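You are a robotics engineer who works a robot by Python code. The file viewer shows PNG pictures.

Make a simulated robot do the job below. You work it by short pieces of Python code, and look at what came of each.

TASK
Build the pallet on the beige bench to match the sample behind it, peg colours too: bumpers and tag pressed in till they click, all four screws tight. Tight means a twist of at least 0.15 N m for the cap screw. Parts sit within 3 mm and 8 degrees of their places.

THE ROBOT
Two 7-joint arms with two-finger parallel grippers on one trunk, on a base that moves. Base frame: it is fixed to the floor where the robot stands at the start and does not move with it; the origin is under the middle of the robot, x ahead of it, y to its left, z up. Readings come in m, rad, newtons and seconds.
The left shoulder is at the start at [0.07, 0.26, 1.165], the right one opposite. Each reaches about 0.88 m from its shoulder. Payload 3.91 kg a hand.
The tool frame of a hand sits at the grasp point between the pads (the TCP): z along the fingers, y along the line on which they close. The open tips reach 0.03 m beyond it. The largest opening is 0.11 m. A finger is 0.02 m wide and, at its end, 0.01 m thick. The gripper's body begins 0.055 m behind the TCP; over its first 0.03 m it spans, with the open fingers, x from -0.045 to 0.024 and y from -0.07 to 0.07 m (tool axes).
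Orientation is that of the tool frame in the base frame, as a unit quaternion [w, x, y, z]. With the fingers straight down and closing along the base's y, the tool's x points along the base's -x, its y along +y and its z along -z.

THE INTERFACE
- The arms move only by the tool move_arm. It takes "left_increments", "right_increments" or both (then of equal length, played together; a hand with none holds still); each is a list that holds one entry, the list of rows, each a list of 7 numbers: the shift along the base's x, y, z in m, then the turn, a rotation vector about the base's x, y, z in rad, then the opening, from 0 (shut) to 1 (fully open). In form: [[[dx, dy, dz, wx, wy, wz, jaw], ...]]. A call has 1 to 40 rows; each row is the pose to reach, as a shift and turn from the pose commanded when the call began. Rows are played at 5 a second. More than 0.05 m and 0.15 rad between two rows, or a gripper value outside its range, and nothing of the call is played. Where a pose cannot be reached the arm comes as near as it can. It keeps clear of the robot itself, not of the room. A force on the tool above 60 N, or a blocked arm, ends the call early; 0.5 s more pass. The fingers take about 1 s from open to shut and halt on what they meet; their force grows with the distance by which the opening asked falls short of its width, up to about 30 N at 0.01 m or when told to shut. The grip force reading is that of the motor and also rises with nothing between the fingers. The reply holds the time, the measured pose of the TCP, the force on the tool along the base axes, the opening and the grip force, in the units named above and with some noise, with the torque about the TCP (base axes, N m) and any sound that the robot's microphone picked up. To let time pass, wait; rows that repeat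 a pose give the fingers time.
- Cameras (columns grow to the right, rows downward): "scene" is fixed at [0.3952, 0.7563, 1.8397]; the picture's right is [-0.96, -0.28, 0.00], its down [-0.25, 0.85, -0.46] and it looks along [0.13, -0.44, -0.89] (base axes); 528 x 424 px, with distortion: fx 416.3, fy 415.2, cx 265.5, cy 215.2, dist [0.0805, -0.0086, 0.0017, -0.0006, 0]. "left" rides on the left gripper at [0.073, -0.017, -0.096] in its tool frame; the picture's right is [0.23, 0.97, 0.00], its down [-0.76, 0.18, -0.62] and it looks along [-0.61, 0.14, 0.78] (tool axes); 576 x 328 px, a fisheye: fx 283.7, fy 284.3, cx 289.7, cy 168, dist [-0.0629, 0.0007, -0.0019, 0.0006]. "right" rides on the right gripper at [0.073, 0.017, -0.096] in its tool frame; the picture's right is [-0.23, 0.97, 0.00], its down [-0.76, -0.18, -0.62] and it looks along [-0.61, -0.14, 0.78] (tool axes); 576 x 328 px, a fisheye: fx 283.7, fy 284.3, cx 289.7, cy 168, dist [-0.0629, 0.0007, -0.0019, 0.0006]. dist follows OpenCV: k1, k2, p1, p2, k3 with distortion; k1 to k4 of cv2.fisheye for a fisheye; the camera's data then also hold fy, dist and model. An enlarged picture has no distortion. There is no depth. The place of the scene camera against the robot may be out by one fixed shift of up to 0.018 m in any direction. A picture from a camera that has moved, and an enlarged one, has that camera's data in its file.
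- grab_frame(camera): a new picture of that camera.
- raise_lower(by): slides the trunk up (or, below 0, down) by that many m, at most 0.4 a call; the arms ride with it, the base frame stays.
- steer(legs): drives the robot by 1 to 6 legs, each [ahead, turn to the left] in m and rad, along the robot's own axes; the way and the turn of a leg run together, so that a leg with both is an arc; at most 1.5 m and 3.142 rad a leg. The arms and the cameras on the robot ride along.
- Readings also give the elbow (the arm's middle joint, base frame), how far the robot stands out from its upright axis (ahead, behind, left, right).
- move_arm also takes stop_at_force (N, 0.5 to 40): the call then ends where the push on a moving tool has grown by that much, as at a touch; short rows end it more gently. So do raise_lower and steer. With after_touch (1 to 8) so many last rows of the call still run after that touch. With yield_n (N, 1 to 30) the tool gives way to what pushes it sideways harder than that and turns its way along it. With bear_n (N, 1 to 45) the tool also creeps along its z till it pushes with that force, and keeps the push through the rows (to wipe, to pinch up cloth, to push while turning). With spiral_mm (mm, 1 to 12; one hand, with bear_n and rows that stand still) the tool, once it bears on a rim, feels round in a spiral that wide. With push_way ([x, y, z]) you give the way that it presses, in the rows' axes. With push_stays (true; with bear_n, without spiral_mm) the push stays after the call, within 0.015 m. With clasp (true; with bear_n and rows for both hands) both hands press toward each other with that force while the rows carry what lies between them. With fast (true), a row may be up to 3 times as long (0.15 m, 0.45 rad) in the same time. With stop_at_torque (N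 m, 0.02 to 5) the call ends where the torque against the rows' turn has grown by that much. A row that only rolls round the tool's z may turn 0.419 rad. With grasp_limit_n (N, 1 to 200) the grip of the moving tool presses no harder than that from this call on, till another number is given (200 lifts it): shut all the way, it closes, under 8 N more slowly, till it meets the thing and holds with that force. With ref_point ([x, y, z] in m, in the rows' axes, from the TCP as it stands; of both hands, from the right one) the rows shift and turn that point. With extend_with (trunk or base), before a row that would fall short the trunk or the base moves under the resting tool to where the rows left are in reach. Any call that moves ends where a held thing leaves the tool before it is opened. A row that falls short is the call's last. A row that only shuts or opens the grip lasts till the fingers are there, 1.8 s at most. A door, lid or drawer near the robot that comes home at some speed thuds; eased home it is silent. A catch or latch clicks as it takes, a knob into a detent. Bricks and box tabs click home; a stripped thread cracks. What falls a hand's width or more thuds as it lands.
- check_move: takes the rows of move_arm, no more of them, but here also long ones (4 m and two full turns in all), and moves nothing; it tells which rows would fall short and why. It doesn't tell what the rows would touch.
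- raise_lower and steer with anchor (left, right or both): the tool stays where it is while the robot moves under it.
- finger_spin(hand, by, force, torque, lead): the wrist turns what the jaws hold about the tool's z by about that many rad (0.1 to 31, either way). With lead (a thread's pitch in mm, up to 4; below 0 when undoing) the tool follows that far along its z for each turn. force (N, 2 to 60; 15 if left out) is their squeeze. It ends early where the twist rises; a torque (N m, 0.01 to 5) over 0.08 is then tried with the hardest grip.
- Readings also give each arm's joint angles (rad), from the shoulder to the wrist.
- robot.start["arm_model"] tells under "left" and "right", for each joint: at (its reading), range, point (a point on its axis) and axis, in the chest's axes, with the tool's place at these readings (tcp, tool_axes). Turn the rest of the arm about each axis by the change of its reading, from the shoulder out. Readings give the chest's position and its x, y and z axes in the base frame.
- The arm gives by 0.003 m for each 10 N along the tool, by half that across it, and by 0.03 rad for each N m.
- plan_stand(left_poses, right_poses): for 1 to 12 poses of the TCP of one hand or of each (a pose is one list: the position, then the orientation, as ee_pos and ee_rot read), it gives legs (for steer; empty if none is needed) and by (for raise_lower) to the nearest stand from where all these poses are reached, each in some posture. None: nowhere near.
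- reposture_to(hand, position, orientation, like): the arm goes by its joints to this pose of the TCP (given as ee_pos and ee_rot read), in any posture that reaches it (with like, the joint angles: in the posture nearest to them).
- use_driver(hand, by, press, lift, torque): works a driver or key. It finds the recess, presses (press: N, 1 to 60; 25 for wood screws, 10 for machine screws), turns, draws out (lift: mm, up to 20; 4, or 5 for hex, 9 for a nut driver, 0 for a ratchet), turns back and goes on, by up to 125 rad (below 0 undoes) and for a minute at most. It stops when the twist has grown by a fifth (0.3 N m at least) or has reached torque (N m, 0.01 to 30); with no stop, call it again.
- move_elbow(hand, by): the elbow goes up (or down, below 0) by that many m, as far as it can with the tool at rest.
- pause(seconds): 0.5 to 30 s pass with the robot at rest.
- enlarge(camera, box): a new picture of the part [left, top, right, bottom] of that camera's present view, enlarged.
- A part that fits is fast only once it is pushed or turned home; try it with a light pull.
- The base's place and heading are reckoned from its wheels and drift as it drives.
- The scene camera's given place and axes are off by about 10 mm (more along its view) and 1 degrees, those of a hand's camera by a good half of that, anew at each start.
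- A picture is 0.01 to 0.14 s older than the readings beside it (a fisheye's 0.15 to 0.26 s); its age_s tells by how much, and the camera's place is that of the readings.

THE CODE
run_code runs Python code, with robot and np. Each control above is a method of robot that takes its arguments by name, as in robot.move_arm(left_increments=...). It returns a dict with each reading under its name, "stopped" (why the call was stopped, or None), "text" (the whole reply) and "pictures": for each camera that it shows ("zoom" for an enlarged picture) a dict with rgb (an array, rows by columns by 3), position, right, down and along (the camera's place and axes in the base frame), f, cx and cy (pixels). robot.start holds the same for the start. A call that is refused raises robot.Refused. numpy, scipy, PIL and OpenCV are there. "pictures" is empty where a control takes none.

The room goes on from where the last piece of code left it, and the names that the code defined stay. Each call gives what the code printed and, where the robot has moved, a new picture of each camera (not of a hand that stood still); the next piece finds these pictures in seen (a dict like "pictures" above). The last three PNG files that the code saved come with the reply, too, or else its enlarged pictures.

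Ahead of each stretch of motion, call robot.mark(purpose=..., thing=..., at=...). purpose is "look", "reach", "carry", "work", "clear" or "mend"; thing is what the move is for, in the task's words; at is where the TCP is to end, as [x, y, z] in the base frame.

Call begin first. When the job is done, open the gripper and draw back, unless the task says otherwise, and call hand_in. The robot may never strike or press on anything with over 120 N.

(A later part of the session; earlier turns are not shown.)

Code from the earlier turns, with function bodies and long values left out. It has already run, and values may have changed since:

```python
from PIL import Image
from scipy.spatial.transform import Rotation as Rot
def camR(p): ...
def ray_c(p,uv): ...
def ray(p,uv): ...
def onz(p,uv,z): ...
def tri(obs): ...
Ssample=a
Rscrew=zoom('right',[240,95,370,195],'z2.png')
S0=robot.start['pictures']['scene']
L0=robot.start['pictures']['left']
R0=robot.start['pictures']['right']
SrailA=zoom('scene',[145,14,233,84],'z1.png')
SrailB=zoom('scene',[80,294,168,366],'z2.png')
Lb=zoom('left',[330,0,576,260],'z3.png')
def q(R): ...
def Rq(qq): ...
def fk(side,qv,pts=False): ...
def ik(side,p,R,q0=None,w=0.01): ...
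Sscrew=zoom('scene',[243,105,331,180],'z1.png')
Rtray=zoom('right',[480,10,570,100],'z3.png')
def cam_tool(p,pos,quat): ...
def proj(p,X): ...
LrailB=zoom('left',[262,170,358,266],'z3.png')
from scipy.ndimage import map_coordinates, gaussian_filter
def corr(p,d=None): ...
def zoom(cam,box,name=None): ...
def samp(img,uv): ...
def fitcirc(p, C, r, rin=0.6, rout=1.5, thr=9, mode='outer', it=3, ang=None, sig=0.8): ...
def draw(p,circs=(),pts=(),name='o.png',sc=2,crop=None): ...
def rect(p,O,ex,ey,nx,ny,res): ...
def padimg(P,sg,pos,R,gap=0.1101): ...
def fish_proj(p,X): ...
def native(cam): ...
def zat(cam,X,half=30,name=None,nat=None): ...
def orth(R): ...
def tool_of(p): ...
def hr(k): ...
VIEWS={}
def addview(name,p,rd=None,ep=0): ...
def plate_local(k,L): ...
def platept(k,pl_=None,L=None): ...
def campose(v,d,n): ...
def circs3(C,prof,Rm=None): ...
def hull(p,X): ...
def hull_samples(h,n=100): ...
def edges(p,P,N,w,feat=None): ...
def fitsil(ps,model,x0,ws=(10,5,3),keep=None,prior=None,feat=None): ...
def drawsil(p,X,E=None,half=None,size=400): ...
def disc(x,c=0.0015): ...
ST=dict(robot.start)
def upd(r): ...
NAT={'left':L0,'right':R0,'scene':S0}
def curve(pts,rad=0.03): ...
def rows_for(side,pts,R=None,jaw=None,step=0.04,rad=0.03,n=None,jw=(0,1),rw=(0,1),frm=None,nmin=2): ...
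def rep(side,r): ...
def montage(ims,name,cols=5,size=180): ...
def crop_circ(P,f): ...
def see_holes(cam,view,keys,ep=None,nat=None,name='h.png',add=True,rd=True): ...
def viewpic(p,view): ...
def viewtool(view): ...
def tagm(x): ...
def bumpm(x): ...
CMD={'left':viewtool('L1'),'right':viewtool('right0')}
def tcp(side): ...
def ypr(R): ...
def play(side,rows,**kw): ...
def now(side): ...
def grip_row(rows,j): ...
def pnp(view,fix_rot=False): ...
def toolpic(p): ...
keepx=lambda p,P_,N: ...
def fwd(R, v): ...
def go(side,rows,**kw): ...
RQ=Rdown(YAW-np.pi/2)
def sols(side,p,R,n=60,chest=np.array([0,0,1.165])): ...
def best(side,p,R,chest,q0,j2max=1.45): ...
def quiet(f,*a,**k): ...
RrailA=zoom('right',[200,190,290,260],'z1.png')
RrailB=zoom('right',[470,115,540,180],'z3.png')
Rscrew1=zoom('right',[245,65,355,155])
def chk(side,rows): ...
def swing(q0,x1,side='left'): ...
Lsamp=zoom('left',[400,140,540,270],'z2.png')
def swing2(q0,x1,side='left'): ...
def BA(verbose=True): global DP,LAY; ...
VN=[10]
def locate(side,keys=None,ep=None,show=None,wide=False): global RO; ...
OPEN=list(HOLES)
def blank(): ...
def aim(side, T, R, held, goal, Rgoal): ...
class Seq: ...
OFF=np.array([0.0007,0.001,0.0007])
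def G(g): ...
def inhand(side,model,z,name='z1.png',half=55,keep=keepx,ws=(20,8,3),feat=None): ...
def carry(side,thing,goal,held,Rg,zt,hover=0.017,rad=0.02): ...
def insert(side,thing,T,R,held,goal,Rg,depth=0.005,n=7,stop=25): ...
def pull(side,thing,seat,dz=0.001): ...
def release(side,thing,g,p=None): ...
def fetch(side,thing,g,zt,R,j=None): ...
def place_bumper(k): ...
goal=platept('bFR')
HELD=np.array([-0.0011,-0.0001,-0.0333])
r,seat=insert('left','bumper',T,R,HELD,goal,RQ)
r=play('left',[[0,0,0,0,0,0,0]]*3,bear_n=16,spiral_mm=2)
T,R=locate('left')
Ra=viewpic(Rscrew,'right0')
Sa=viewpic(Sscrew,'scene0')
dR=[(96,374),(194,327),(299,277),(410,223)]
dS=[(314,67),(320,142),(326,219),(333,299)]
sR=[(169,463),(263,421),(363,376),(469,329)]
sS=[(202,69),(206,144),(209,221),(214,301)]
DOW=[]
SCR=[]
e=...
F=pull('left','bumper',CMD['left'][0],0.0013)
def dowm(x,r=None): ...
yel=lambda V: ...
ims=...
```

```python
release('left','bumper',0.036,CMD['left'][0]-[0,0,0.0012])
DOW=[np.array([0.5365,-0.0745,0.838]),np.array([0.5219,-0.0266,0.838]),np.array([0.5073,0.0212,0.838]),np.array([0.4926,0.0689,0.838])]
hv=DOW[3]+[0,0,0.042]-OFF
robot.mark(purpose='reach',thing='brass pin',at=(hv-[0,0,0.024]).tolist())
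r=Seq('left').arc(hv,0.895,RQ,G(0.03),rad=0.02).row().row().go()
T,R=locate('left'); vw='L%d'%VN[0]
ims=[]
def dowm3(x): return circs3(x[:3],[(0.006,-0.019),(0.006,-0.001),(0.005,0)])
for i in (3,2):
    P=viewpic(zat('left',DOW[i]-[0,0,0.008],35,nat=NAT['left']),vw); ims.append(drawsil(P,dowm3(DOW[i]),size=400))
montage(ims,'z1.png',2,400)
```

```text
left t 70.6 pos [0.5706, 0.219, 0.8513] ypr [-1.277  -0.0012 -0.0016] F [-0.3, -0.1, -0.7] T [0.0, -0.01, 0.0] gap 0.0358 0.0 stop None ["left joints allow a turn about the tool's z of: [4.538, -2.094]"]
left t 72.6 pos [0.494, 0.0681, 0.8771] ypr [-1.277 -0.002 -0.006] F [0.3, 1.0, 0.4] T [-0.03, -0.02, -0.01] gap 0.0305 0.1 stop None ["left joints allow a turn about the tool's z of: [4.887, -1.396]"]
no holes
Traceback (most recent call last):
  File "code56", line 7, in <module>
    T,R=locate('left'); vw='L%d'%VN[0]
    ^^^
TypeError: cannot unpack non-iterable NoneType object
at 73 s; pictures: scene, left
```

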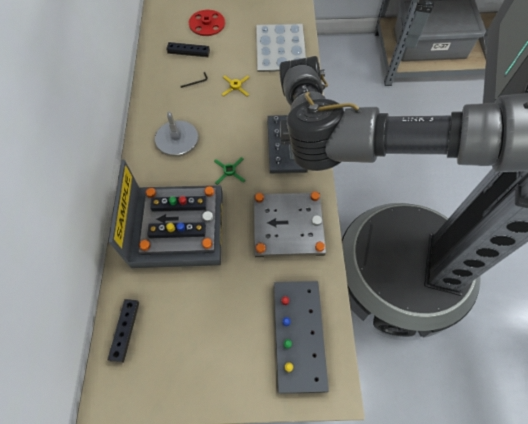

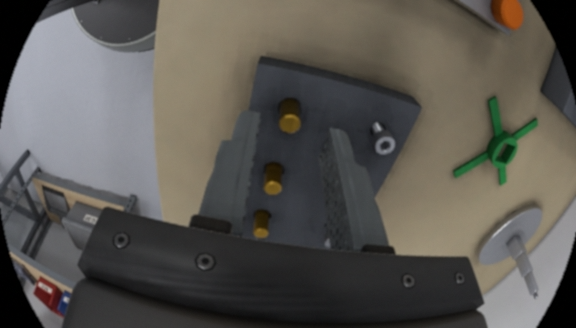

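```python
VIEWS.pop('L%d'%VN[0]); T,R=now('left'); nat_=NAT['left']
def dowm3(x): return circs3(x[:3],[(0.006,-0.019),(0.006,-0.001),(0.005,0)])
def keep_top(p,P_,N): return N@np.array([-np.sin(0.14),np.cos(0.14)])>-0.35
ims=[]; Zs=[]
for i in (3,2,1):
    P=corr(zat('left',DOW[i]-[0,0,0.008],30,nat=nat_)); Zs.append(P)
    x,m,_=fitsil([P],lambda x:dowm3([x[0],x[1],0.838]),DOW[i][:2],ws=(25,8,3),keep=keep_top,feat=yel)
    x3,m3,_=fitsil([P],dowm3,[*x,0.838],ws=(4,3),keep=keep_top,feat=yel); print(i,x,m,x3,m3)
    ims.append(drawsil(P,dowm3([*x,0.838]),size=400))
Psc=corr(zat('left',SCR[3]-[0,0,0.008],30,'z2.png',nat=nat_))
montage(ims,'z1.png',3,400)
```

```text
left now [0.4941 0.0697 0.8777] [-1.2773 -0.0009 -0.005 ] minus cmd [ 2.2009  1.8121 -1.6195] [-2.2946  4.5172 -3.4911]
3 [0.4925 0.0706] 0.9327256525291148 [0.4933 0.0693 0.8355] 0.6041789541675655
2 [0.5069 0.0232] 0.520269902558141 [0.5085 0.02   0.8342] 0.38433089816851407
1 [ 0.5216 -0.0237] 0.543091553780144 [ 0.5246 -0.0316  0.8317] 0.26857822858562486
at 73 s; pictures: z2.png, z1.png
```

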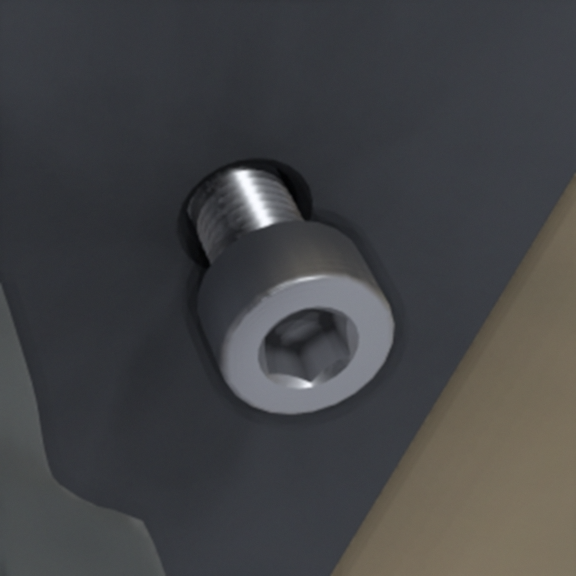

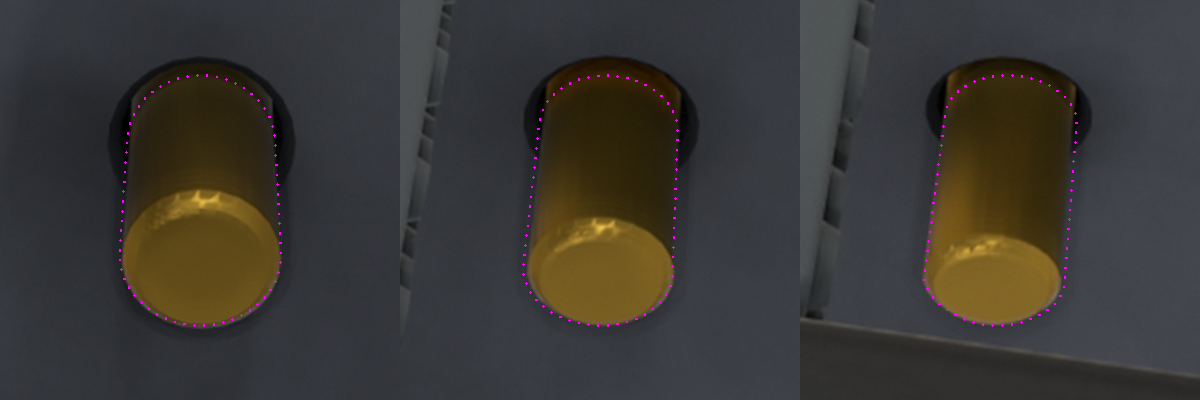

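```python
CMD['left']=(T-OFF,CMD['left'][1])
DOW=[np.array([0.4931,0.0696,0.8362])+(3-i)*0.05*np.array([0.2948,-0.9556,0]) for i in range(4)]
g=DOW[3]+[0,0,0.018]-OFF
robot.mark(purpose='reach',thing='brass pin',at=g.tolist())
r=Seq('left').path([g+[0,0,0.015],g],rad=0.005,n=4).row(j=0).go()
assert 0.009<r['left_finger_gap']<0.013
goal=platept('dFL'); HELD=np.array([0,0,-0.018-0.036])
T,R=carry('left','brass pin',goal,HELD,RQ,0.915,hover=0.008)
P=zat('left',T+fwd(R,[0,0,-0.04]),45,'z1.png'); Pt=toolpic(P)
```

```text
left t 74.2 pos [0.4918, 0.0683, 0.8546] ypr [-1.277 -0.002 -0.006] F [0.8, 0.2, 0.2] T [0.01, -0.03, 0.01] gap 0.0107 29.9 stop None ["left joints allow a turn about the tool's z of: [4.887, -1.571]"]
left t 77.3 pos [0.5149, 0.3197, 0.8819] ypr [-1.277  -0.0016  0.0012] F [0.3, -1.1, -0.7] T [-0.05, -0.04, 0.02] gap 0.0107 29.9 stop None ["left joints allow a turn about the tool's z of: [4.363, -1.92]"]
L26 ['dNR', 'dNL', 'sNR', 'sNL', 'sFR', 'sFL', 'dFL'] maxres 0.10 true [0.516  0.3198 0.8828] [-1.2744 -0.0014 -0.0039] true-read [ 0.3156 -0.0886  0.7664 -0.9353  4.8322  2.199 ] true-cmd [0.3908 0.7953 2.6139]
err [-0.4904 -0.3411  9.9144]
at 77 s; pictures: scene, left, z1.png
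```

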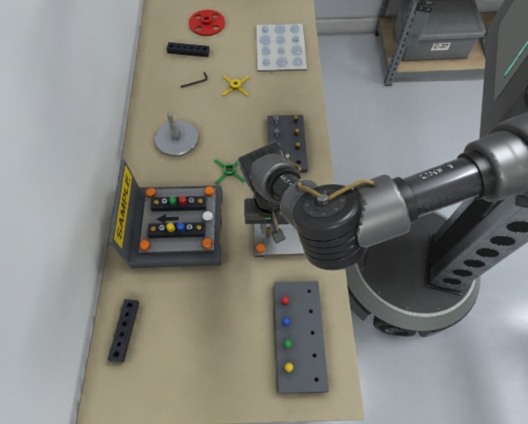

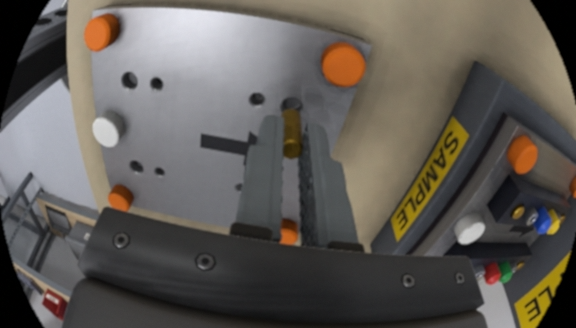

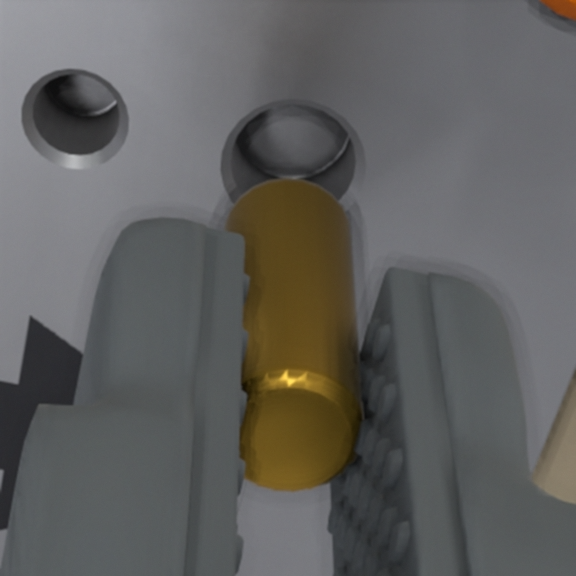

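```python
def pinm(x,r=0.006,c=0.001):
    # x: fwd, left, ztop, length, tilt
    Rm=Rot.from_euler('y',x[4]).as_matrix()
    return circs3(x[:3],[(r-c,-x[3]),(r,-x[3]+c),(r,-c),(r-c,0)],Rm)
def yelmask(p):
    if 'ym' not in p:
        V=gaussian_filter(p['rgb'].astype(float),(1,1,0)); p['ym']=(V[...,0]-V[...,2])/(V.sum(-1)+30)
    return p['ym']
def visible(p,P_,N):
    # drop outline points that a finger hides
    o=np.array(p['position']); d=np.array([camR(p)@ray_c(p,uv) for uv in P_+N*4]); ok=np.ones(len(P_),bool); g=ST[p['cam']+'_finger_gap']/2
    for sg in (-1,1):
        for yy in (g-0.0003,g+0.002,g+0.005,g+0.01):
            t=(sg*yy-o[1])/d[:,1]; X=o+d*t[:,None]
            tc=((-o[:2])@d[:,:2].T)/(d[:,:2]**2).sum(1)
            ok&=~((t>0)&(t<tc+0.004)&(np.abs(X[:,0])<0.0105)&(X[:,2]>-0.0305))
    return ok
for fixed in ({1:0,4:0},{4:0},{1:0},{1:0,4:0,2:-0.018}):
    x0=np.array([0,0,-0.018,0.034,0.]); fr=[i for i in range(5) if i not in fixed]
    def full(y):
        x=x0.copy(); x[fr]=y
        for i,v in fixed.items(): x[i]=v
        return x
    y,m,data=fitsil([Pt],lambda y:pinm(full(y)),x0[fr],ws=(20,8,3),keep=visible,feat=yel); x=full(y)
    print(fixed,x*1e3,round(m,2),len(data[0][1]))
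    if fixed=={1:0,4:0}: Image.fromarray(drawsil(Pt,pinm(x),size=700,half=190)).save('z1.png')
```

```text
{1: 0, 4: 0} [  0.6114   0.     -18.128   33.3807   0.    ] 0.33 45
{4: 0} [  2.273    0.5259 -20.4467  34.4768   0.    ] 0.23 45
{1: 0} [  0.5357   0.     -18.059   33.4971  -3.0413] 0.28 44
{1: 0, 4: 0, 2: -0.018} [  0.5224   0.     -18.      33.3182   0.    ] 0.5 45
at 77 s; pictures: z1.png
```

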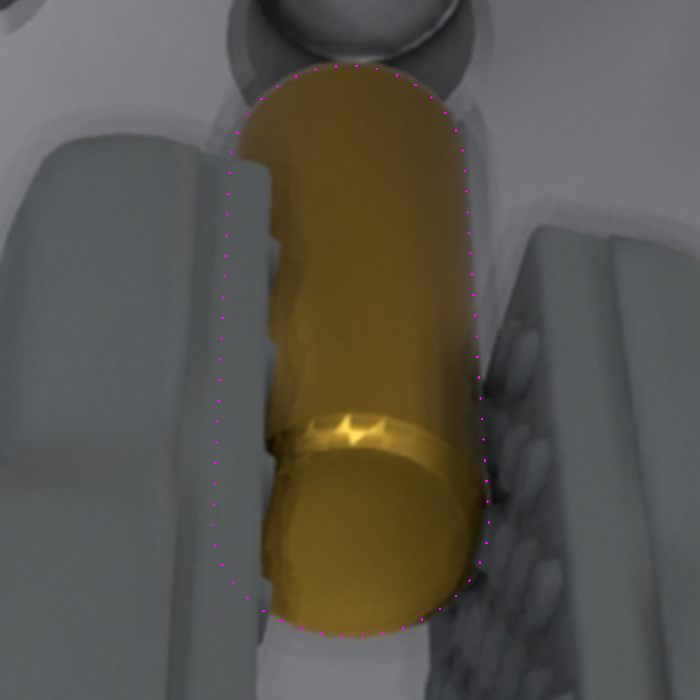

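```python
HELD=np.array([0.00045,0,-0.052]); print((T+fwd(R,HELD)-goal)*1e3)
def push_in(side,thing,T,R,held,goal,Rg,depth,stop=8,n=None):
    tg,Rc=aim(side,T,R,held,goal,Rg); p0=CMD[side][0]; end=tg-[0,0,depth]
    robot.mark(purpose='work',thing=thing,at=end.tolist())
    n=n or int(np.ceil((p0[2]-end[2])/0.0035))
    s=Seq(side)
    for i in range(1,n+1): s.row([tg[0],tg[1],p0[2]+(end[2]-p0[2])*i/n],Rc)
    r=s.go(stop_at_force=stop); return r,tg
r,top=push_in('left','brass pin',T,R,HELD,goal,RQ,0.017)
T,R=locate('left'); print('tip',(T+fwd(R,HELD)-goal)*1e3); blank()
```

```text
[-0.3522 -0.7664 11.915 ]
left t 79.7 pos [0.5146, 0.3191, 0.8602] ypr [-1.277  -0.0016  0.0012] F [0.3, 0.6, 0.8] T [0.02, -0.03, 0.0] gap 0.0107 30.1 stop stopped in row 9 (left hand): the force on the tool changed by as much as was asked; the commanded pose now lies on the row's line, as far along as the tool got ["left joints allow a turn about the tool's z of: [4.363, -1.92]", "stopped in row 9 (left hand): the force on the tool changed by as much as was asked; the commanded pose now lies on the row's line, as far along as the tool got"]
L27 ['dNR', 'dNL', 'sNR', 'sNL', 'sFR', 'sFL'] maxres 0.05 true [0.5166 0.3202 0.8604] [-1.2759 -0.0022 -0.0015] true-read [-0.3208 -0.6169  0.0037  0.2589  2.8281  2.1263] true-cmd [0.731  0.5613 9.0629]
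tip [  0.2974  -0.3655 -10.5498]
at 80 s; pictures: scene, left, none.png
```

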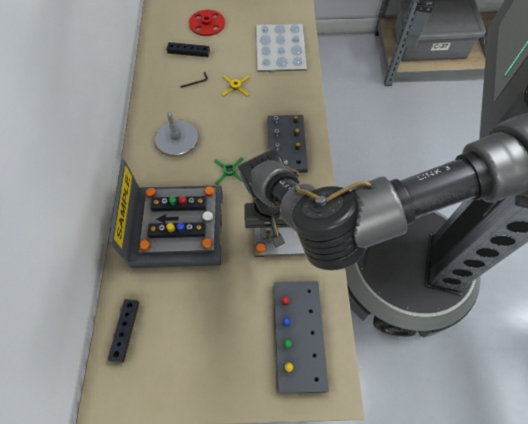

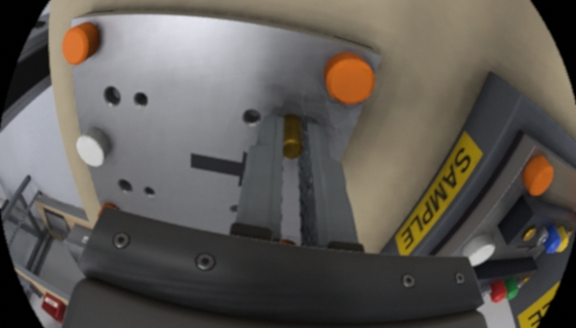

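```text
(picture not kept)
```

```python
vw='L%d'%VN[0]; X=platept('dNL'); P=viewpic(zat('left',X,25,nat=NAT['left']),vw)
ims=[]
for d in (0.008,0.010,0.012): ims.append(drawsil(P,circs3(X-[0,0,d],[(0.0062,0)]),size=400,half=170))
montage(ims,'z1.png',3,400)
# sample heights from scene + left views
Ss=viewpic(Ssample,'scene0'); Ls=corr(zoom('left',[470,120,576,260],'z2.png'))
Ls5=viewpic(Lsamp,'L5')
for nm,a,b in (('pin near L',(373,267),(171,235)),('screw near L',(321,264),(205,246)),('pin near R',(381,117),(98,306)),('screw near R',(330,114),(127,316)),('rail corner',(410,238),(137,248)),('plate NL',(458,396),(149,126)),('bumper NL',(421,355),(170,170)),('tag',(424,203),(95,252))):
    print(nm,tri([(Ss,a),(Ls5,b)]))
```

```text
pin near L (array([0.6814, 0.3707, 0.8823]), [0.0002525530158751182, 0.0002525530158750972])
screw near L (array([0.7027, 0.377 , 0.8865]), [0.00023266934148931221, 0.00023266934148945164])
pin near R (array([0.7034, 0.2984, 0.8823]), [0.0005017323952312149, 0.0005017323952312278])
screw near R (array([0.7251, 0.3043, 0.886 ]), [4.365555661216127e-05, 4.365555661202443e-05])
rail corner (array([0.6697, 0.3536, 0.885 ]), [0.00014200804367080086, 0.00014200804367083152])
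plate NL (array([0.6331, 0.4089, 0.8489]), [0.0021815982480434927, 0.0021815982480435417])
bumper NL (array([0.651 , 0.3998, 0.8677]), [0.000432670966004926, 0.00043267096600519913])
tag (array([0.6747, 0.3276, 0.8666]), [0.0002831253030892888, 0.0002831253030894058])
at 80 s; pictures: z1.png, z2.png
```

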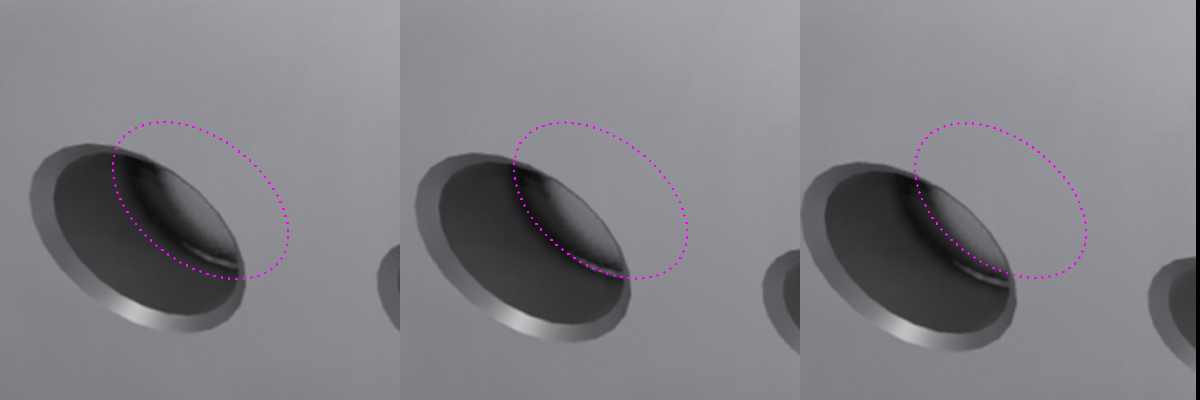

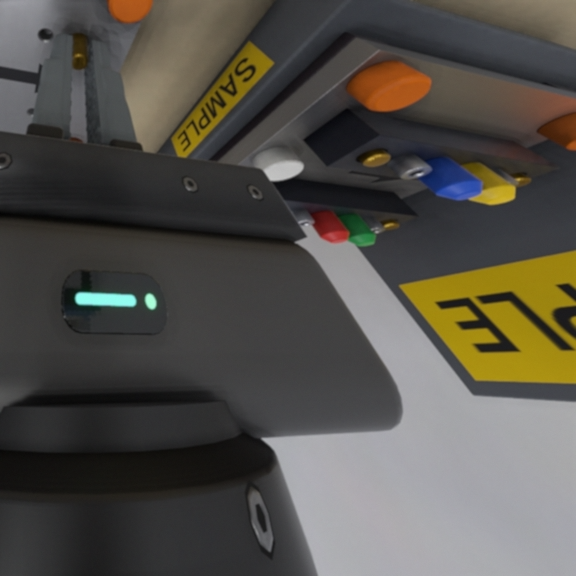

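```python
Lz=viewpic(zoom('left',[490,205,545,255],'z1.png'),vw)
Lz2=viewpic(zoom('left',[470,150,530,260],'z2.png'),vw)
Rz=zoom('right',[395,100,480,215],'z3.png')
print(Lz['f'],Lz2['f'])
```

```text
918.0 950.3
at 80 s; pictures: z1.png, z2.png, z3.png
```

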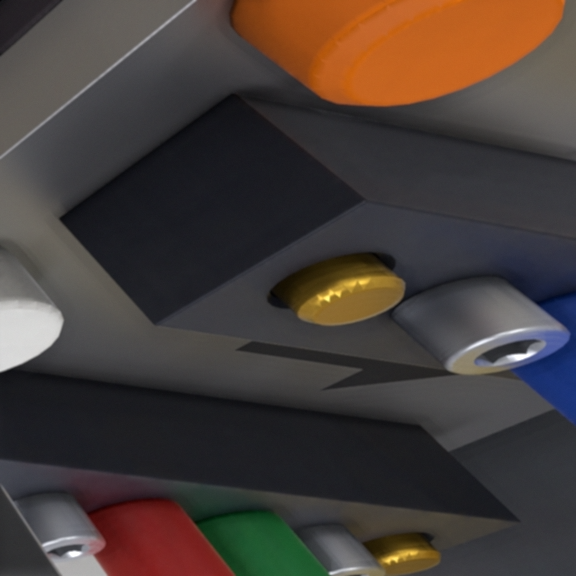

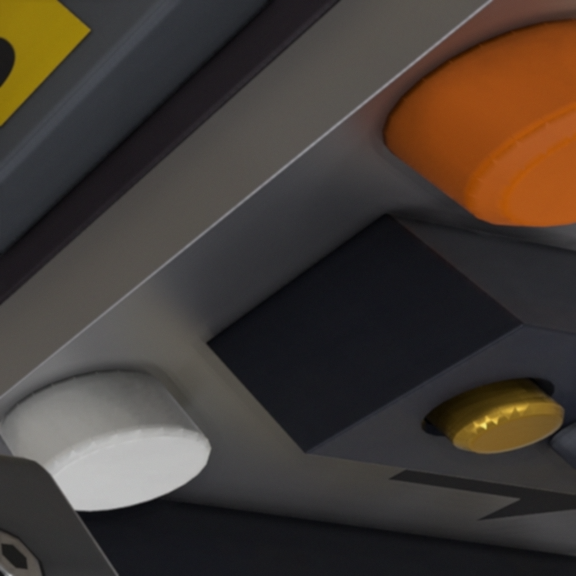

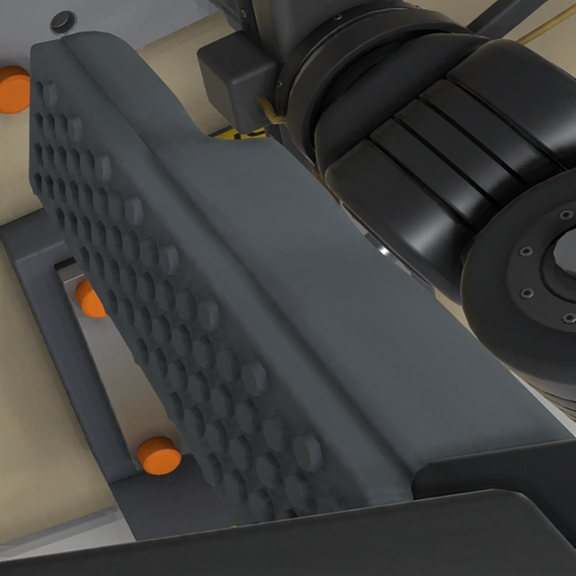

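```python
for nm,a,b in (('pin',(372,267),(351,302)),('screw',(321,264),(507,351)),('rail top L',(404,292),(364,201)),('rail bottom L',(410,319),(235,96)),('rail top R',(406,239),(159,323))):
    print(nm,tri([(Ss,a),(Lz,b)]))
Xt,_=tri([(Ss,(404,292)),(Lz,(364,201))])
def zat_xy(p,uv,xy):
    o,d=ray(p,uv); t=((xy-o[:2])@d[:2])/(d[:2]@d[:2]); return o+d*t
print(zat_xy(Lz,(235,96),Xt[:2]), onz(Lz,(159,323),Xt[2]), np.linalg.norm(onz(Lz,(159,323),Xt[2])-Xt))
c=onz(Lz,(333,284),Xt[2]); print('hole',c,'pin top',zat_xy(Lz,(351,302),c[:2]))
blank()
```

```text
pin (array([0.6819, 0.3706, 0.8824]), [2.0780827680467496e-05, 2.078082768043807e-05])
screw (array([0.7025, 0.3771, 0.8873]), [1.3235712105930346e-05, 1.323571210573571e-05])
rail top L (array([0.6645, 0.3797, 0.8798]), [0.0022198902662250563, 0.0022198902662248594])
rail bottom L (array([0.6635, 0.3815, 0.8603]), [0.00026026475825375683, 0.0002602647582535156])
rail top R (array([0.6729, 0.3522, 0.8791]), [2.0554836287265817e-05, 2.0554836287271018e-05])
[0.6645 0.3817 0.8596] [0.6711 0.3525 0.8798] 0.02795378553429839
hole [0.6815 0.3707 0.8798] pin top [0.6815 0.3706 0.8826]
at 80 s; pictures: none.png
```

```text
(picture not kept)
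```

```python
def sync(side,T,r=None):
    Fz=0 if r is None else r[side+'_contact_force'][2]
    CMD[side]=(T-OFF-[0,0,0.0003*Fz],CMD[side][1])
def pin_inhand(side,name='z1.png'):
    n=NAT[side]; T,R=tool_of(n); P=zat(side,T+fwd(Rot.from_matrix(R),[0,0,-0.035]),45,nat=n); Pt=toolpic(P)
    full=lambda y:np.array([y[0],0,y[1],y[2],0.])
    y,m,data=fitsil([Pt],lambda y:pinm(full(y)),[0,-0.018,0.0334],ws=(25,8,3),keep=visible,feat=yel); print('pin',y*1e3,round(m,2),len(data[0][1]))
    if name: Image.fromarray(drawsil(Pt,pinm(full(y)),size=450,half=190)).save(name)
    return np.array([y[0]-0.0002,0,y[1]-0.0336])
def get_pin(i,k):
    global HELD,T,R,goal
    r=fetch('left','brass pin',DOW[i]+[0,0,0.018]-OFF,0.895,RQ)
    assert 0.009<r['left_finger_gap']<0.013
    goal=platept(k); HELD=np.array([0,0,-0.052])
    T,R=carry('left','brass pin',goal,HELD,RQ,0.915,hover=0.007)
    HELD=pin_inhand('left'); print('tip',(T+fwd(R,HELD)-goal)*1e3)
sync('left',T,r); OPEN.remove('dFL'); release('left','brass pin',0.028)
get_pin(2,'dNL')
```

```text
left t 80.2 pos [0.5148, 0.3192, 0.86] ypr [-1.277  -0.0016  0.0012] F [0.6, 0.1, -1.0] T [-0.04, -0.01, 0.0] gap 0.0277 0.0 stop None ["left joints allow a turn about the tool's z of: [4.363, -1.92]"]
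left t 84.1 pos [0.5071, 0.0209, 0.853] ypr [-1.277  -0.0012 -0.0016] F [-0.4, -1.0, 0.6] T [-0.03, 0.02, 0.01] gap 0.0107 29.7 stop None ["left joints allow a turn about the tool's z of: [4.887, -1.571]"]
left t 87.5 pos [0.4082, 0.2869, 0.8776] ypr [-1.277  -0.0008 -0.0044] F [0.3, -1.0, -1.1] T [0.0, 0.05, 0.01] gap 0.0106 30.3 stop None ["left joints allow a turn about the tool's z of: [4.538, -1.571]"]
L28 ['sNR', 'sNL', 'sFR', 'sFL', 'dFR'] maxres 0.03 true [0.4091 0.2876 0.8778] [-1.2769 -0.0037 -0.0035] true-read [-0.1641  1.4689  0.6143  0.6603  0.8433  2.4812] true-cmd [0.562  1.3235 0.5895]
err [-0.2543  0.0876  6.8901]
pin [  0.2637 -17.6689  33.3472] 0.44 43
tip [-0.2343  0.03    7.6215]
at 88 s; pictures: scene, left, z1.png
```

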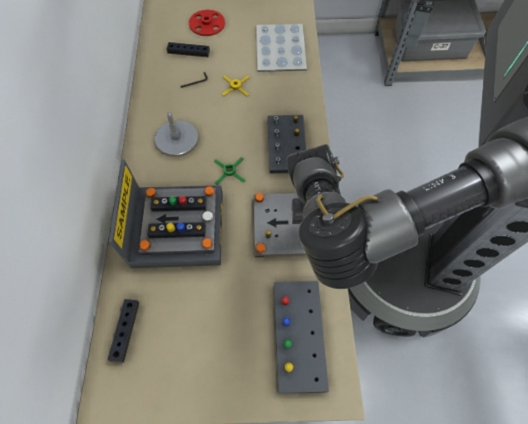

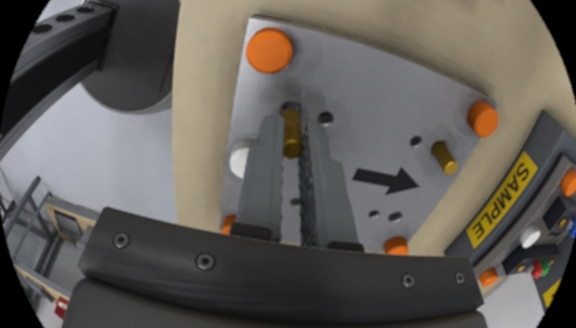

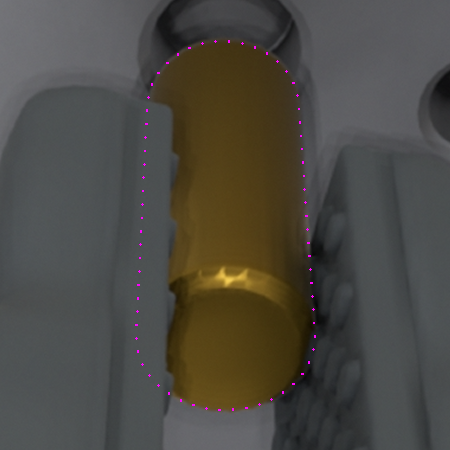

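```python
def seat_pin(k):
    global T,R
    r,top=push_in('left','brass pin',T,R,HELD,goal,RQ,0.015)
    T,R=locate('left'); e=T+fwd(R,HELD)-goal; print('tip',e*1e3); sync('left',T,r)
    if e[2]>-0.009: return False
    OPEN.remove(k); release('left','brass pin',0.028); return True
if seat_pin('dNL'): get_pin(1,'dFR')
```

```text
left t 89.5 pos [0.4086, 0.2866, 0.86] ypr [-1.277 -0.002 -0.006] F [-1.0, 0.0, 0.5] T [-0.03, -0.02, 0.03] gap 0.0106 30.1 stop stopped in row 7 (left hand): the force on the tool changed by as much as was asked; the commanded pose now lies on the row's line, as far along as the tool got ["left joints allow a turn about the tool's z of: [4.538, -1.571]", "stopped in row 7 (left hand): the force on the tool changed by as much as was asked; the commanded pose now lies on the row's line, as far along as the tool got"]
L29 ['sNR', 'sNL', 'sFR', 'sFL', 'dFR'] maxres 0.04 true [0.4094 0.2875 0.8599] [-1.2771 -0.0031 -0.0044] true-read [-0.3667 -0.2917  0.184  -0.3815 -1.121  -0.4343] true-cmd [0.7259 1.4554 5.2793]
tip [ -0.0083  -0.0864 -10.3093]
left t 90.1 pos [0.4087, 0.2868, 0.8597] ypr [-1.277  -0.0008 -0.0044] F [-0.6, -0.5, 0.5] T [0.0, -0.01, 0.01] gap 0.0284 0.1 stop None ["left joints allow a turn about the tool's z of: [4.538, -1.571]"]
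left t 94.1 pos [0.5226, -0.0287, 0.8541] ypr [-1.277   0.0008 -0.0056] F [0.2, 0.0, 0.0] T [0.02, 0.01, 0.0] gap 0.0102 29.6 stop None ["left joints allow a turn about the tool's z of: [4.887, -1.745]"]
left t 97.4 pos [0.5372, 0.2467, 0.8782] ypr [-1.277 -0.002 -0.006] F [0.2, -0.6, 0.2] T [0.04, -0.05, 0.0] gap 0.0102 30.6 stop None ["left joints allow a turn about the tool's z of: [4.538, -1.92]"]
L30 ['dNR', 'sNR', 'sFR', 'dFR'] maxres 0.02 true [0.5381 0.2473 0.879 ] [-1.2762 -0.003  -0.0049] true-read [ 0.6236 -1.0125  0.6843 -0.1214  0.1606 -0.0108] true-cmd [0.2188 0.9233 1.8043]
err [-0.6819 -0.2979  8.1052]
pin [ -0.9664 -16.4756  33.4063] 0.47 32
tip [-1.0131  0.8264 10.0261]
at 97 s; pictures: scene, left, z1.png
```

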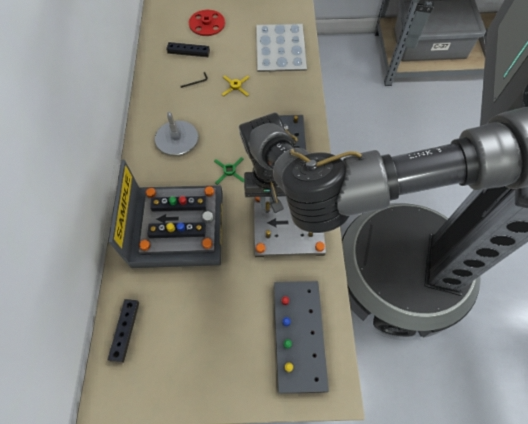

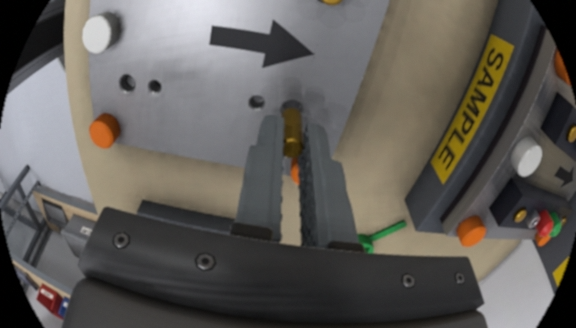

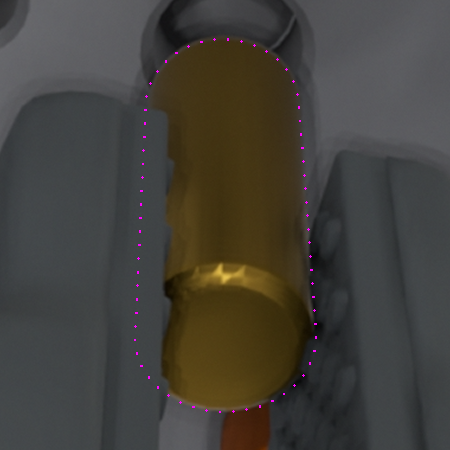

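```python
Pt1=Pt; n_=NAT['left']; T_,R_=tool_of(n_); Pt3=toolpic(zat('left',T_+fwd(Rot.from_matrix(R_),[0,0,-0.035]),45,nat=n_))
for nm,PP in (('pin1',Pt1),('pin3',Pt3)):
  for r_ in (0.0059,):
    for zt in (-0.0165,-0.018,-0.0195):
        full=lambda y:np.array([y[0],y[1],zt,y[2],0.])
        y,m,data=fitsil([PP],lambda y:pinm(full(y),r_),[0,0,0.0334],ws=(25,8,3),keep=visible,feat=yel); print(nm,r_,zt,y*1e3,round(m,2),len(data[0][1]))
    full=lambda y:np.array([y[0],y[1],y[3],y[2],0.])
    y,m,data=fitsil([PP],lambda y:pinm(full(y),r_),[*y,-0.018],ws=(6,3),keep=visible,feat=yel); print(nm,'free',y*1e3,round(m,2))
Image.fromarray(np.hstack([Pt1['rgb'],Pt3['rgb']])).save('z1.png'); print(Pt1['f'],Pt1['cx'],Pt1['cy'],Pt3['f'],Pt3['cx'],Pt3['cy'])
```

```text
pin1 0.0059 -0.0165 [-0.4854 -0.2477 32.9912] 0.47 44
pin1 0.0059 -0.018 [ 0.5893  0.0848 33.6876] 0.24 44
pin1 0.0059 -0.0195 [ 1.6631  0.4117 34.4471] 0.24 45
numpy/_core/fromnumeric.py:3860: RuntimeWarning: Mean of empty slice.
  return _methods._mean(a, axis=axis, dtype=dtype,
numpy/_core/_methods.py:144: RuntimeWarning: invalid value encountered in scalar divide
  ret = ret.dtype.type(ret / rcount)
pin1 free [  1.0538   0.2104 207.9127 155.354 ] nan
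pin3 0.0059 -0.0165 [-1.1746  0.0351 33.151 ] 0.48 40
pin3 0.0059 -0.018 [-0.0572  0.3775 33.9921] 0.24 39
pin3 0.0059 -0.0195 [ 1.0277  0.695  34.7607] 0.3 37
pin3 free [  0.12     0.4275   2.     -50.361 ] 0.25
1731.8 279.2 544.0 1737.0 279.2 525.4
at 97 s; pictures: z1.png
```

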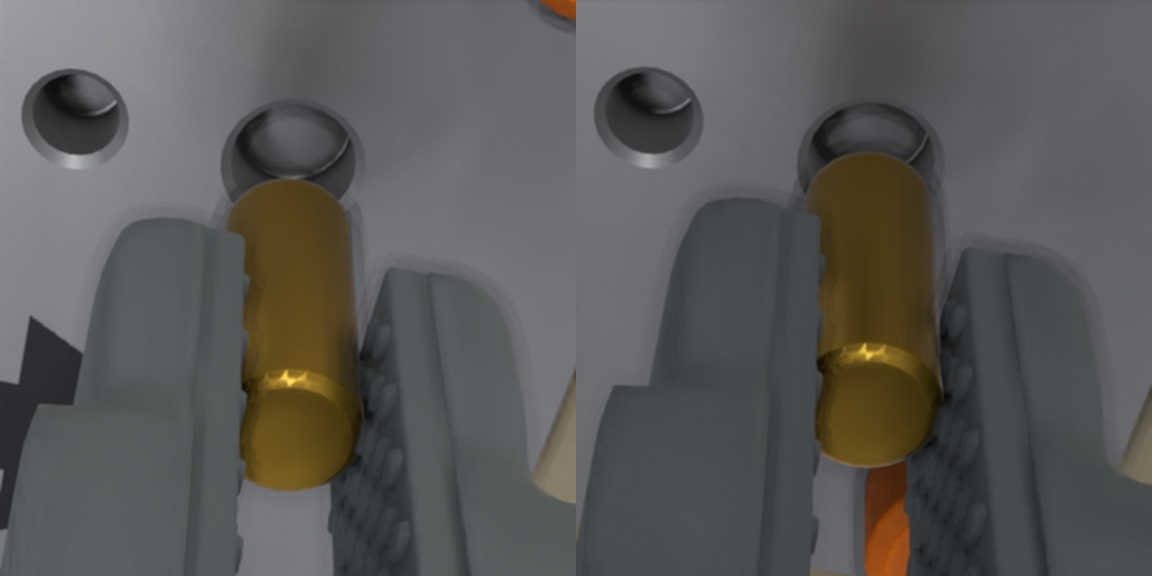

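```python
def pin_inhand(side,name='z1.png'):
    n=NAT[side]; T,R=tool_of(n); P=zat(side,T+fwd(Rot.from_matrix(R),[0,0,-0.035]),45,nat=n); Pt=toolpic(P); rs=[]
    for zt in (-0.017,-0.019):
        full=lambda y:np.array([y[0],y[1],zt,y[2],0.])
        y,m,data=fitsil([Pt],lambda y:pinm(full(y),0.0059),[0,0,0.0337],ws=(25,8,3),keep=visible,feat=yel); rs.append(np.r_[y,zt]); print('pin',rs[-1]*1e3,round(m,2),len(data[0][1]))
    u=(0.03369-rs[0][2])/(rs[1][2]-rs[0][2]); y=rs[0]+u*(rs[1]-rs[0]); print('pin',y*1e3)
    if name: Image.fromarray(drawsil(Pt,pinm([y[0],y[1],y[3],y[2],0],0.0059),size=450,half=190)).save(name)
    return np.array([y[0]-0.0003,y[1]-0.0001,y[3]-0.0336])
HELD=np.array([-0.0007,0.0001,-0.0511]); print((T+fwd(R,HELD)-goal)*1e3)
if seat_pin('dFR'): get_pin(0,'dNR')
```

```text
[-0.7859  0.4048  9.0026]
left t 99.5 pos [0.5382, 0.2461, 0.8597] ypr [-1.277 -0.002  0.004] F [0.0, 0.4, -0.1] T [0.01, 0.03, -0.02] gap 0.0102 30.0 stop stopped in row 7 (left hand): the force on the tool changed by as much as was asked; the commanded pose now lies on the row's line, as far along as the tool got ["left joints allow a turn about the tool's z of: [4.538, -1.92]", "stopped in row 7 (left hand): the force on the tool changed by as much as was asked; the commanded pose now lies on the row's line, as far along as the tool got"]
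L31 ['dNR', 'sNR', 'sFR'] maxres 0.03 true [0.5388 0.2465 0.8598] [-1.277  -0.0036  0.003 ] true-read [ 0.5433 -0.0487  0.5733 -0.39    1.2494  1.7697] true-cmd [0.3351 0.8028 6.6022]
tip [  0.3181  -0.2517 -10.2037]
left t 100.3 pos [0.5386, 0.2451, 0.8589] ypr [-1.277 -0.002  0.004] F [0.6, 0.4, -0.3] T [-0.02, -0.02, -0.04] gap 0.0276 0.0 stop None ["left joints allow a turn about the tool's z of: [4.538, -1.92]"]
left t 104.4 pos [0.5362, -0.0748, 0.853] ypr [-1.277  0.     0.   ] F [0.2, 0.0, 0.1] T [0.0, 0.03, 0.02] gap 0.0107 29.8 stop None ["left joints allow a turn about the tool's z of: [0.349, -2.269]"]
left t 107.9 pos [0.4299, 0.2143, 0.8778] ypr [-1.277 -0.004 -0.002] F [-0.6, 0.1, -0.7] T [0.0, -0.01, 0.03] gap 0.0107 29.3 stop None ["left joints allow a turn about the tool's z of: [4.712, -1.396]"]
L32 ['dNR', 'sNR', 'sFR', 'sFL'] maxres 0.02 true [0.4315 0.2141 0.8775] [-1.2765 -0.0029 -0.0025] true-read [ 0.031  -0.5275 -0.4803  0.2212  0.5319  0.3593] true-cmd [0.7552 0.4514 0.3099]
err [-0.0249 -0.7282  6.6103]
pin [  0.1635   0.1741  33.7115 -17.    ] 0.27 45
pin [  1.6226   0.6059  34.756  -19.    ] 0.52 44
pin [  0.1335   0.1652  33.69   -16.9589]
tip [-0.0085 -0.545   8.0508]
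at 108 s; pictures: scene, left, z1.png
```

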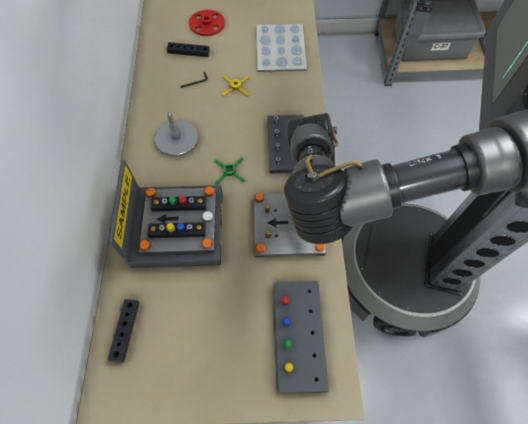

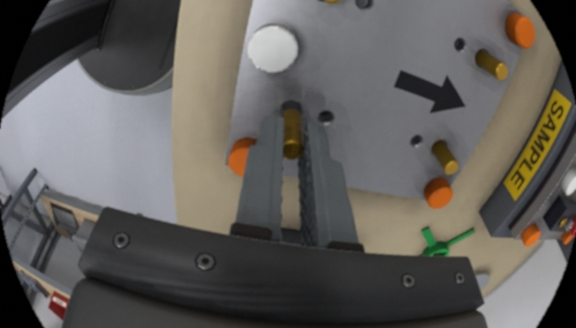

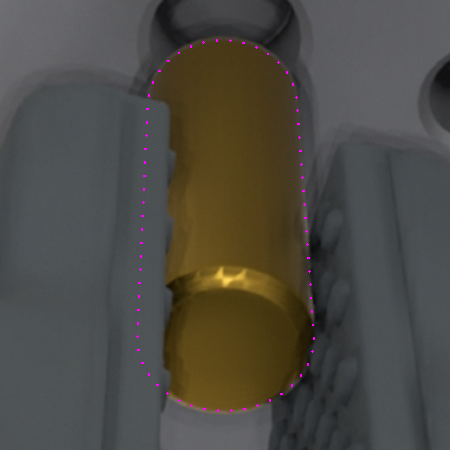

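```python
print(seat_pin('dNR')); print(ST['left_joint angles'],ST['right_joint angles'])
# rails from the calibrated views
SA=viewpic(SrailA,'scene0'); SB=viewpic(SrailB,'scene0'); RA=viewpic(RrailA,'R1'); RB=viewpic(RrailB,'R1'); LB=viewpic(LrailB,'left0')
print('A near',tri([(SA,(355,208)),(RA,(248,299))]))
print('B right',tri([(SB,(292,69)),(LB,(140,278)),(RB,(125,340))])); print('B left',tri([(SB,(219,352)),(LB,(417,290)),(RB,(296,291))]))
for z in (0.819,): print(onz(SA,(159,192),z),onz(SA,(355,208),z),onz(SB,(292,69),z),onz(SB,(219,352),z))
blank()
```

```text
left t 110.0 pos [0.4303, 0.214, 0.8597] ypr [-1.277 -0.004 -0.002] F [0.4, -0.4, 0.6] T [-0.04, -0.02, -0.02] gap 0.0107 29.5 stop stopped in row 7 (left hand): the force on the tool changed by as much as was asked; the commanded pose now lies on the row's line, as far along as the tool got ["left joints allow a turn about the tool's z of: [4.712, -1.396]", "stopped in row 7 (left hand): the force on the tool changed by as much as was asked; the commanded pose now lies on the row's line, as far along as the tool got"]
L33 ['sNR', 'sFR', 'sFL'] maxres 0.04 true [0.4313 0.2145 0.8589] [-1.2771 -0.0025 -0.0038] true-read [ 0.6303 -0.4774  0.089  -0.1817  1.5166  1.8828] true-cmd [0.6495 0.4851 4.694 ]
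tip [ -0.2538  -0.1451 -10.616 ]
left t 110.8 pos [0.4303, 0.2142, 0.8595] ypr [-1.277 -0.004 -0.002] F [0.6, -0.2, -0.4] T [0.01, 0.03, 0.01] gap 0.0276 0.1 stop None ["left joints allow a turn about the tool's z of: [4.712, -1.396]"]
True
[1.335, 0.522, -1.967, 1.847, -1.121, -0.33, 1.585] [2.335, -0.03, -1.433, 1.955, -1.318, 0.735, -2.574]
A near (array([ 0.9037, -0.2911,  0.8183]), [0.001309070668976044, 0.0013090706689759472])
B right (array([0.7899, 0.5844, 0.8193]), [0.00021310949349672367, 0.00027022601886731324, 0.00043675450701915276])
B left (array([0.7713, 0.695 , 0.8192]), [0.0003443979159948425, 9.502213094514721e-05, 0.00031677820319648046])
[ 1.0151 -0.2754  0.819 ] [ 0.9044 -0.2921  0.819 ] [0.7898 0.5843 0.819 ] [0.7717 0.6949 0.819 ]
at 111 s; pictures: scene, left, none.png
```

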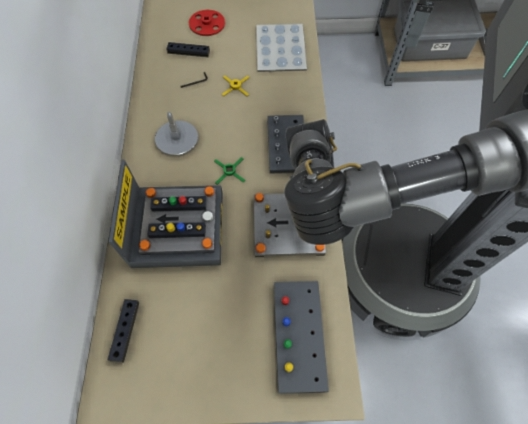

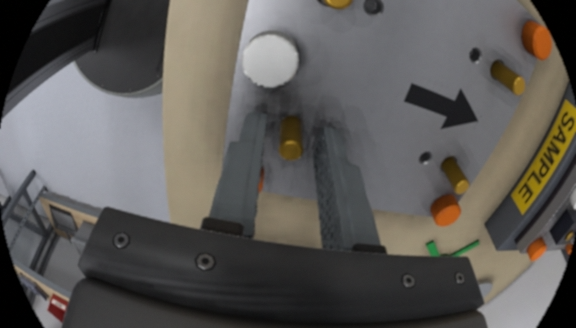

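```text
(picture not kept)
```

```python
ED=np.array([np.cos(0.2965),np.sin(0.2965),0]); EL=np.array([-np.sin(0.2965),np.cos(0.2965),0])
def dl(X): return np.array([X@ED,X@EL,X[2]])
Image.fromarray(L0['rgb']).crop((400,60,540,140)).resize((980,560),Image.BICUBIC).save('z1.png')
Sc0=viewpic(S0,'scene0')
for uv in ((76,423),(137,60),(363,421),(320,60)): print('bench',dl(onz(Sc0,uv,0.799)))
print('rails',dl(np.array([0.9595,-0.2835,0.819])),dl(np.array([0.7807,0.6397,0.819])))
Q=zat('right',CMD['left'][0]+[0,0,0.09],45,'z2.png')
Q2=zoom('right',[130,100,260,230],'z3.png')
```

```text
bench [1.0102 0.5711 0.799 ]
bench [ 1.0057 -0.5169  0.799 ]
bench [0.3961 0.5892 0.799 ]
bench [ 0.3916 -0.5012  0.799 ]
rails [ 0.8348 -0.5515  0.819 ] [0.9335 0.3837 0.819 ]
at 111 s; pictures: z1.png, z2.png, z3.png
```

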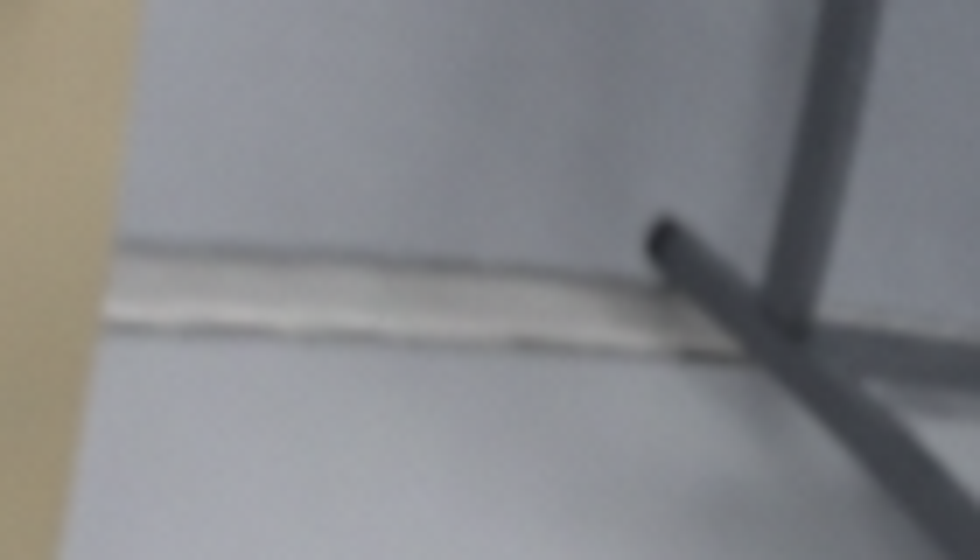

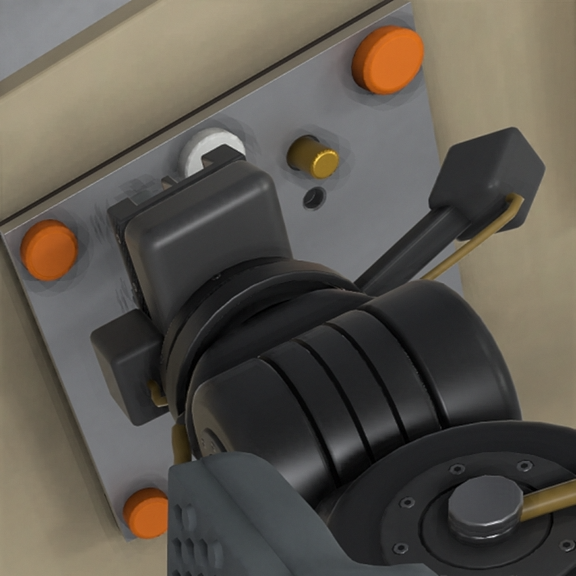

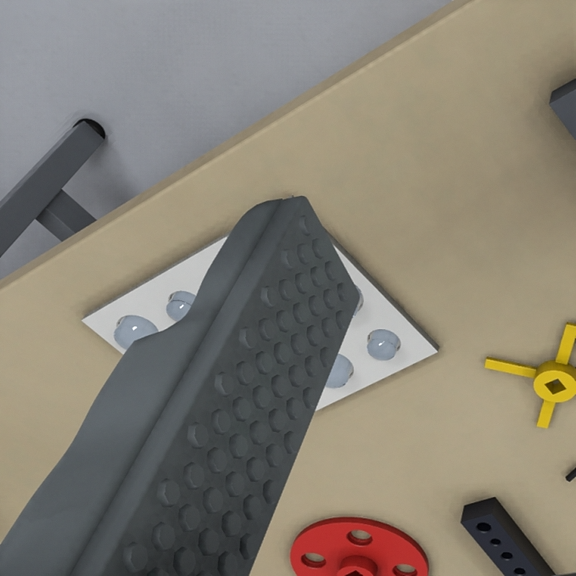

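```python
L0c=viewpic(L0,'left0')
for u,v in ((130,247),(600,282)):
    uv=(400+u/7-0.5,60+v/7-0.5); X=onz(L0c,uv,0); print('floor junction',dl(X))
for u,v in ((130,322),(600,347)):
    uv=(400+u/7-0.5,60+v/7-0.5); print('skirting top',dl(onz(L0c,uv,0.1)),dl(onz(L0c,uv,0.08)))
# housing corners in the own camera's wide view
Lw=toolpic(Lb)
for nm,uv in (('rail L',(145,352)),('rail R',(420,380)),('house L',(48,495)),('house R',(475,478))):
    o,d=ray(Lw,uv); print(nm,[np.round(o+d*((x-o[0])/d[0]),3) for x in (-0.016,-0.02,-0.024)])
# sign top corners, spindle top
Rw=corr(R0)
print('sign',[dl(onz(Sc0,uv,z)) for uv in ((124,160),(113,246)) for z in (0.95,1.0)])
print('sign tri',dl(tri([(Sc0,(113,246)),(Ls5,(535,243))])[0]),dl(tri([(Sc0,(124,160)),(Ls5,(310,503))])[0]))
print('legs',dl(onz(viewpic(Rtray,'right0'),(107,375),0)),dl(onz(corr(Q2),(90,128),0)))
print('spindle',dl(onz(Sc0,(176,138),0.805)), [dl(onz(Sc0,(170,114),z)) for z in (0.88,0.9,0.92)])
blank()
```

```text
floor junction [1.     0.9935 0.    ]
floor junction [1.0029 1.4742 0.    ]
skirting top [1.0122 0.9522 0.1   ] [1.0223 0.9625 0.08  ]
skirting top [1.014 1.403 0.1  ] [1.0241 1.4212 0.08  ]
rail L [array([-0.016, -0.059,  0.071]), array([-0.02 , -0.057,  0.072]), array([-0.024, -0.054,  0.074])]
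rail R [array([-0.016,  0.063,  0.071]), array([-0.02 ,  0.058,  0.073]), array([-0.024,  0.052,  0.074])]
house L [array([-0.016, -0.056,  0.1  ]), array([-0.02 , -0.053,  0.099]), array([-0.024, -0.051,  0.099])]
house R [array([-0.016,  0.059,  0.1  ]), array([-0.02 ,  0.054,  0.099]), array([-0.024,  0.049,  0.099])]
sign [array([ 0.9423, -0.0049,  0.95  ]), array([0.9228, 0.0305, 1.    ]), array([0.9371, 0.2289, 0.95  ]), array([0.9179, 0.2508, 1.    ])]
sign tri [0.9571 0.2096 0.8973] [0.9346 0.0097 0.9701]
legs [0.4472 0.5426 0.    ] [ 0.4489 -1.2074  0.    ]
spindle [ 0.8542 -0.1842  0.805 ] [array([ 0.8583, -0.2119,  0.88  ]), array([ 0.8528, -0.1943,  0.9   ]), array([ 0.8474, -0.1768,  0.92  ])]
at 111 s; pictures: none.png
```

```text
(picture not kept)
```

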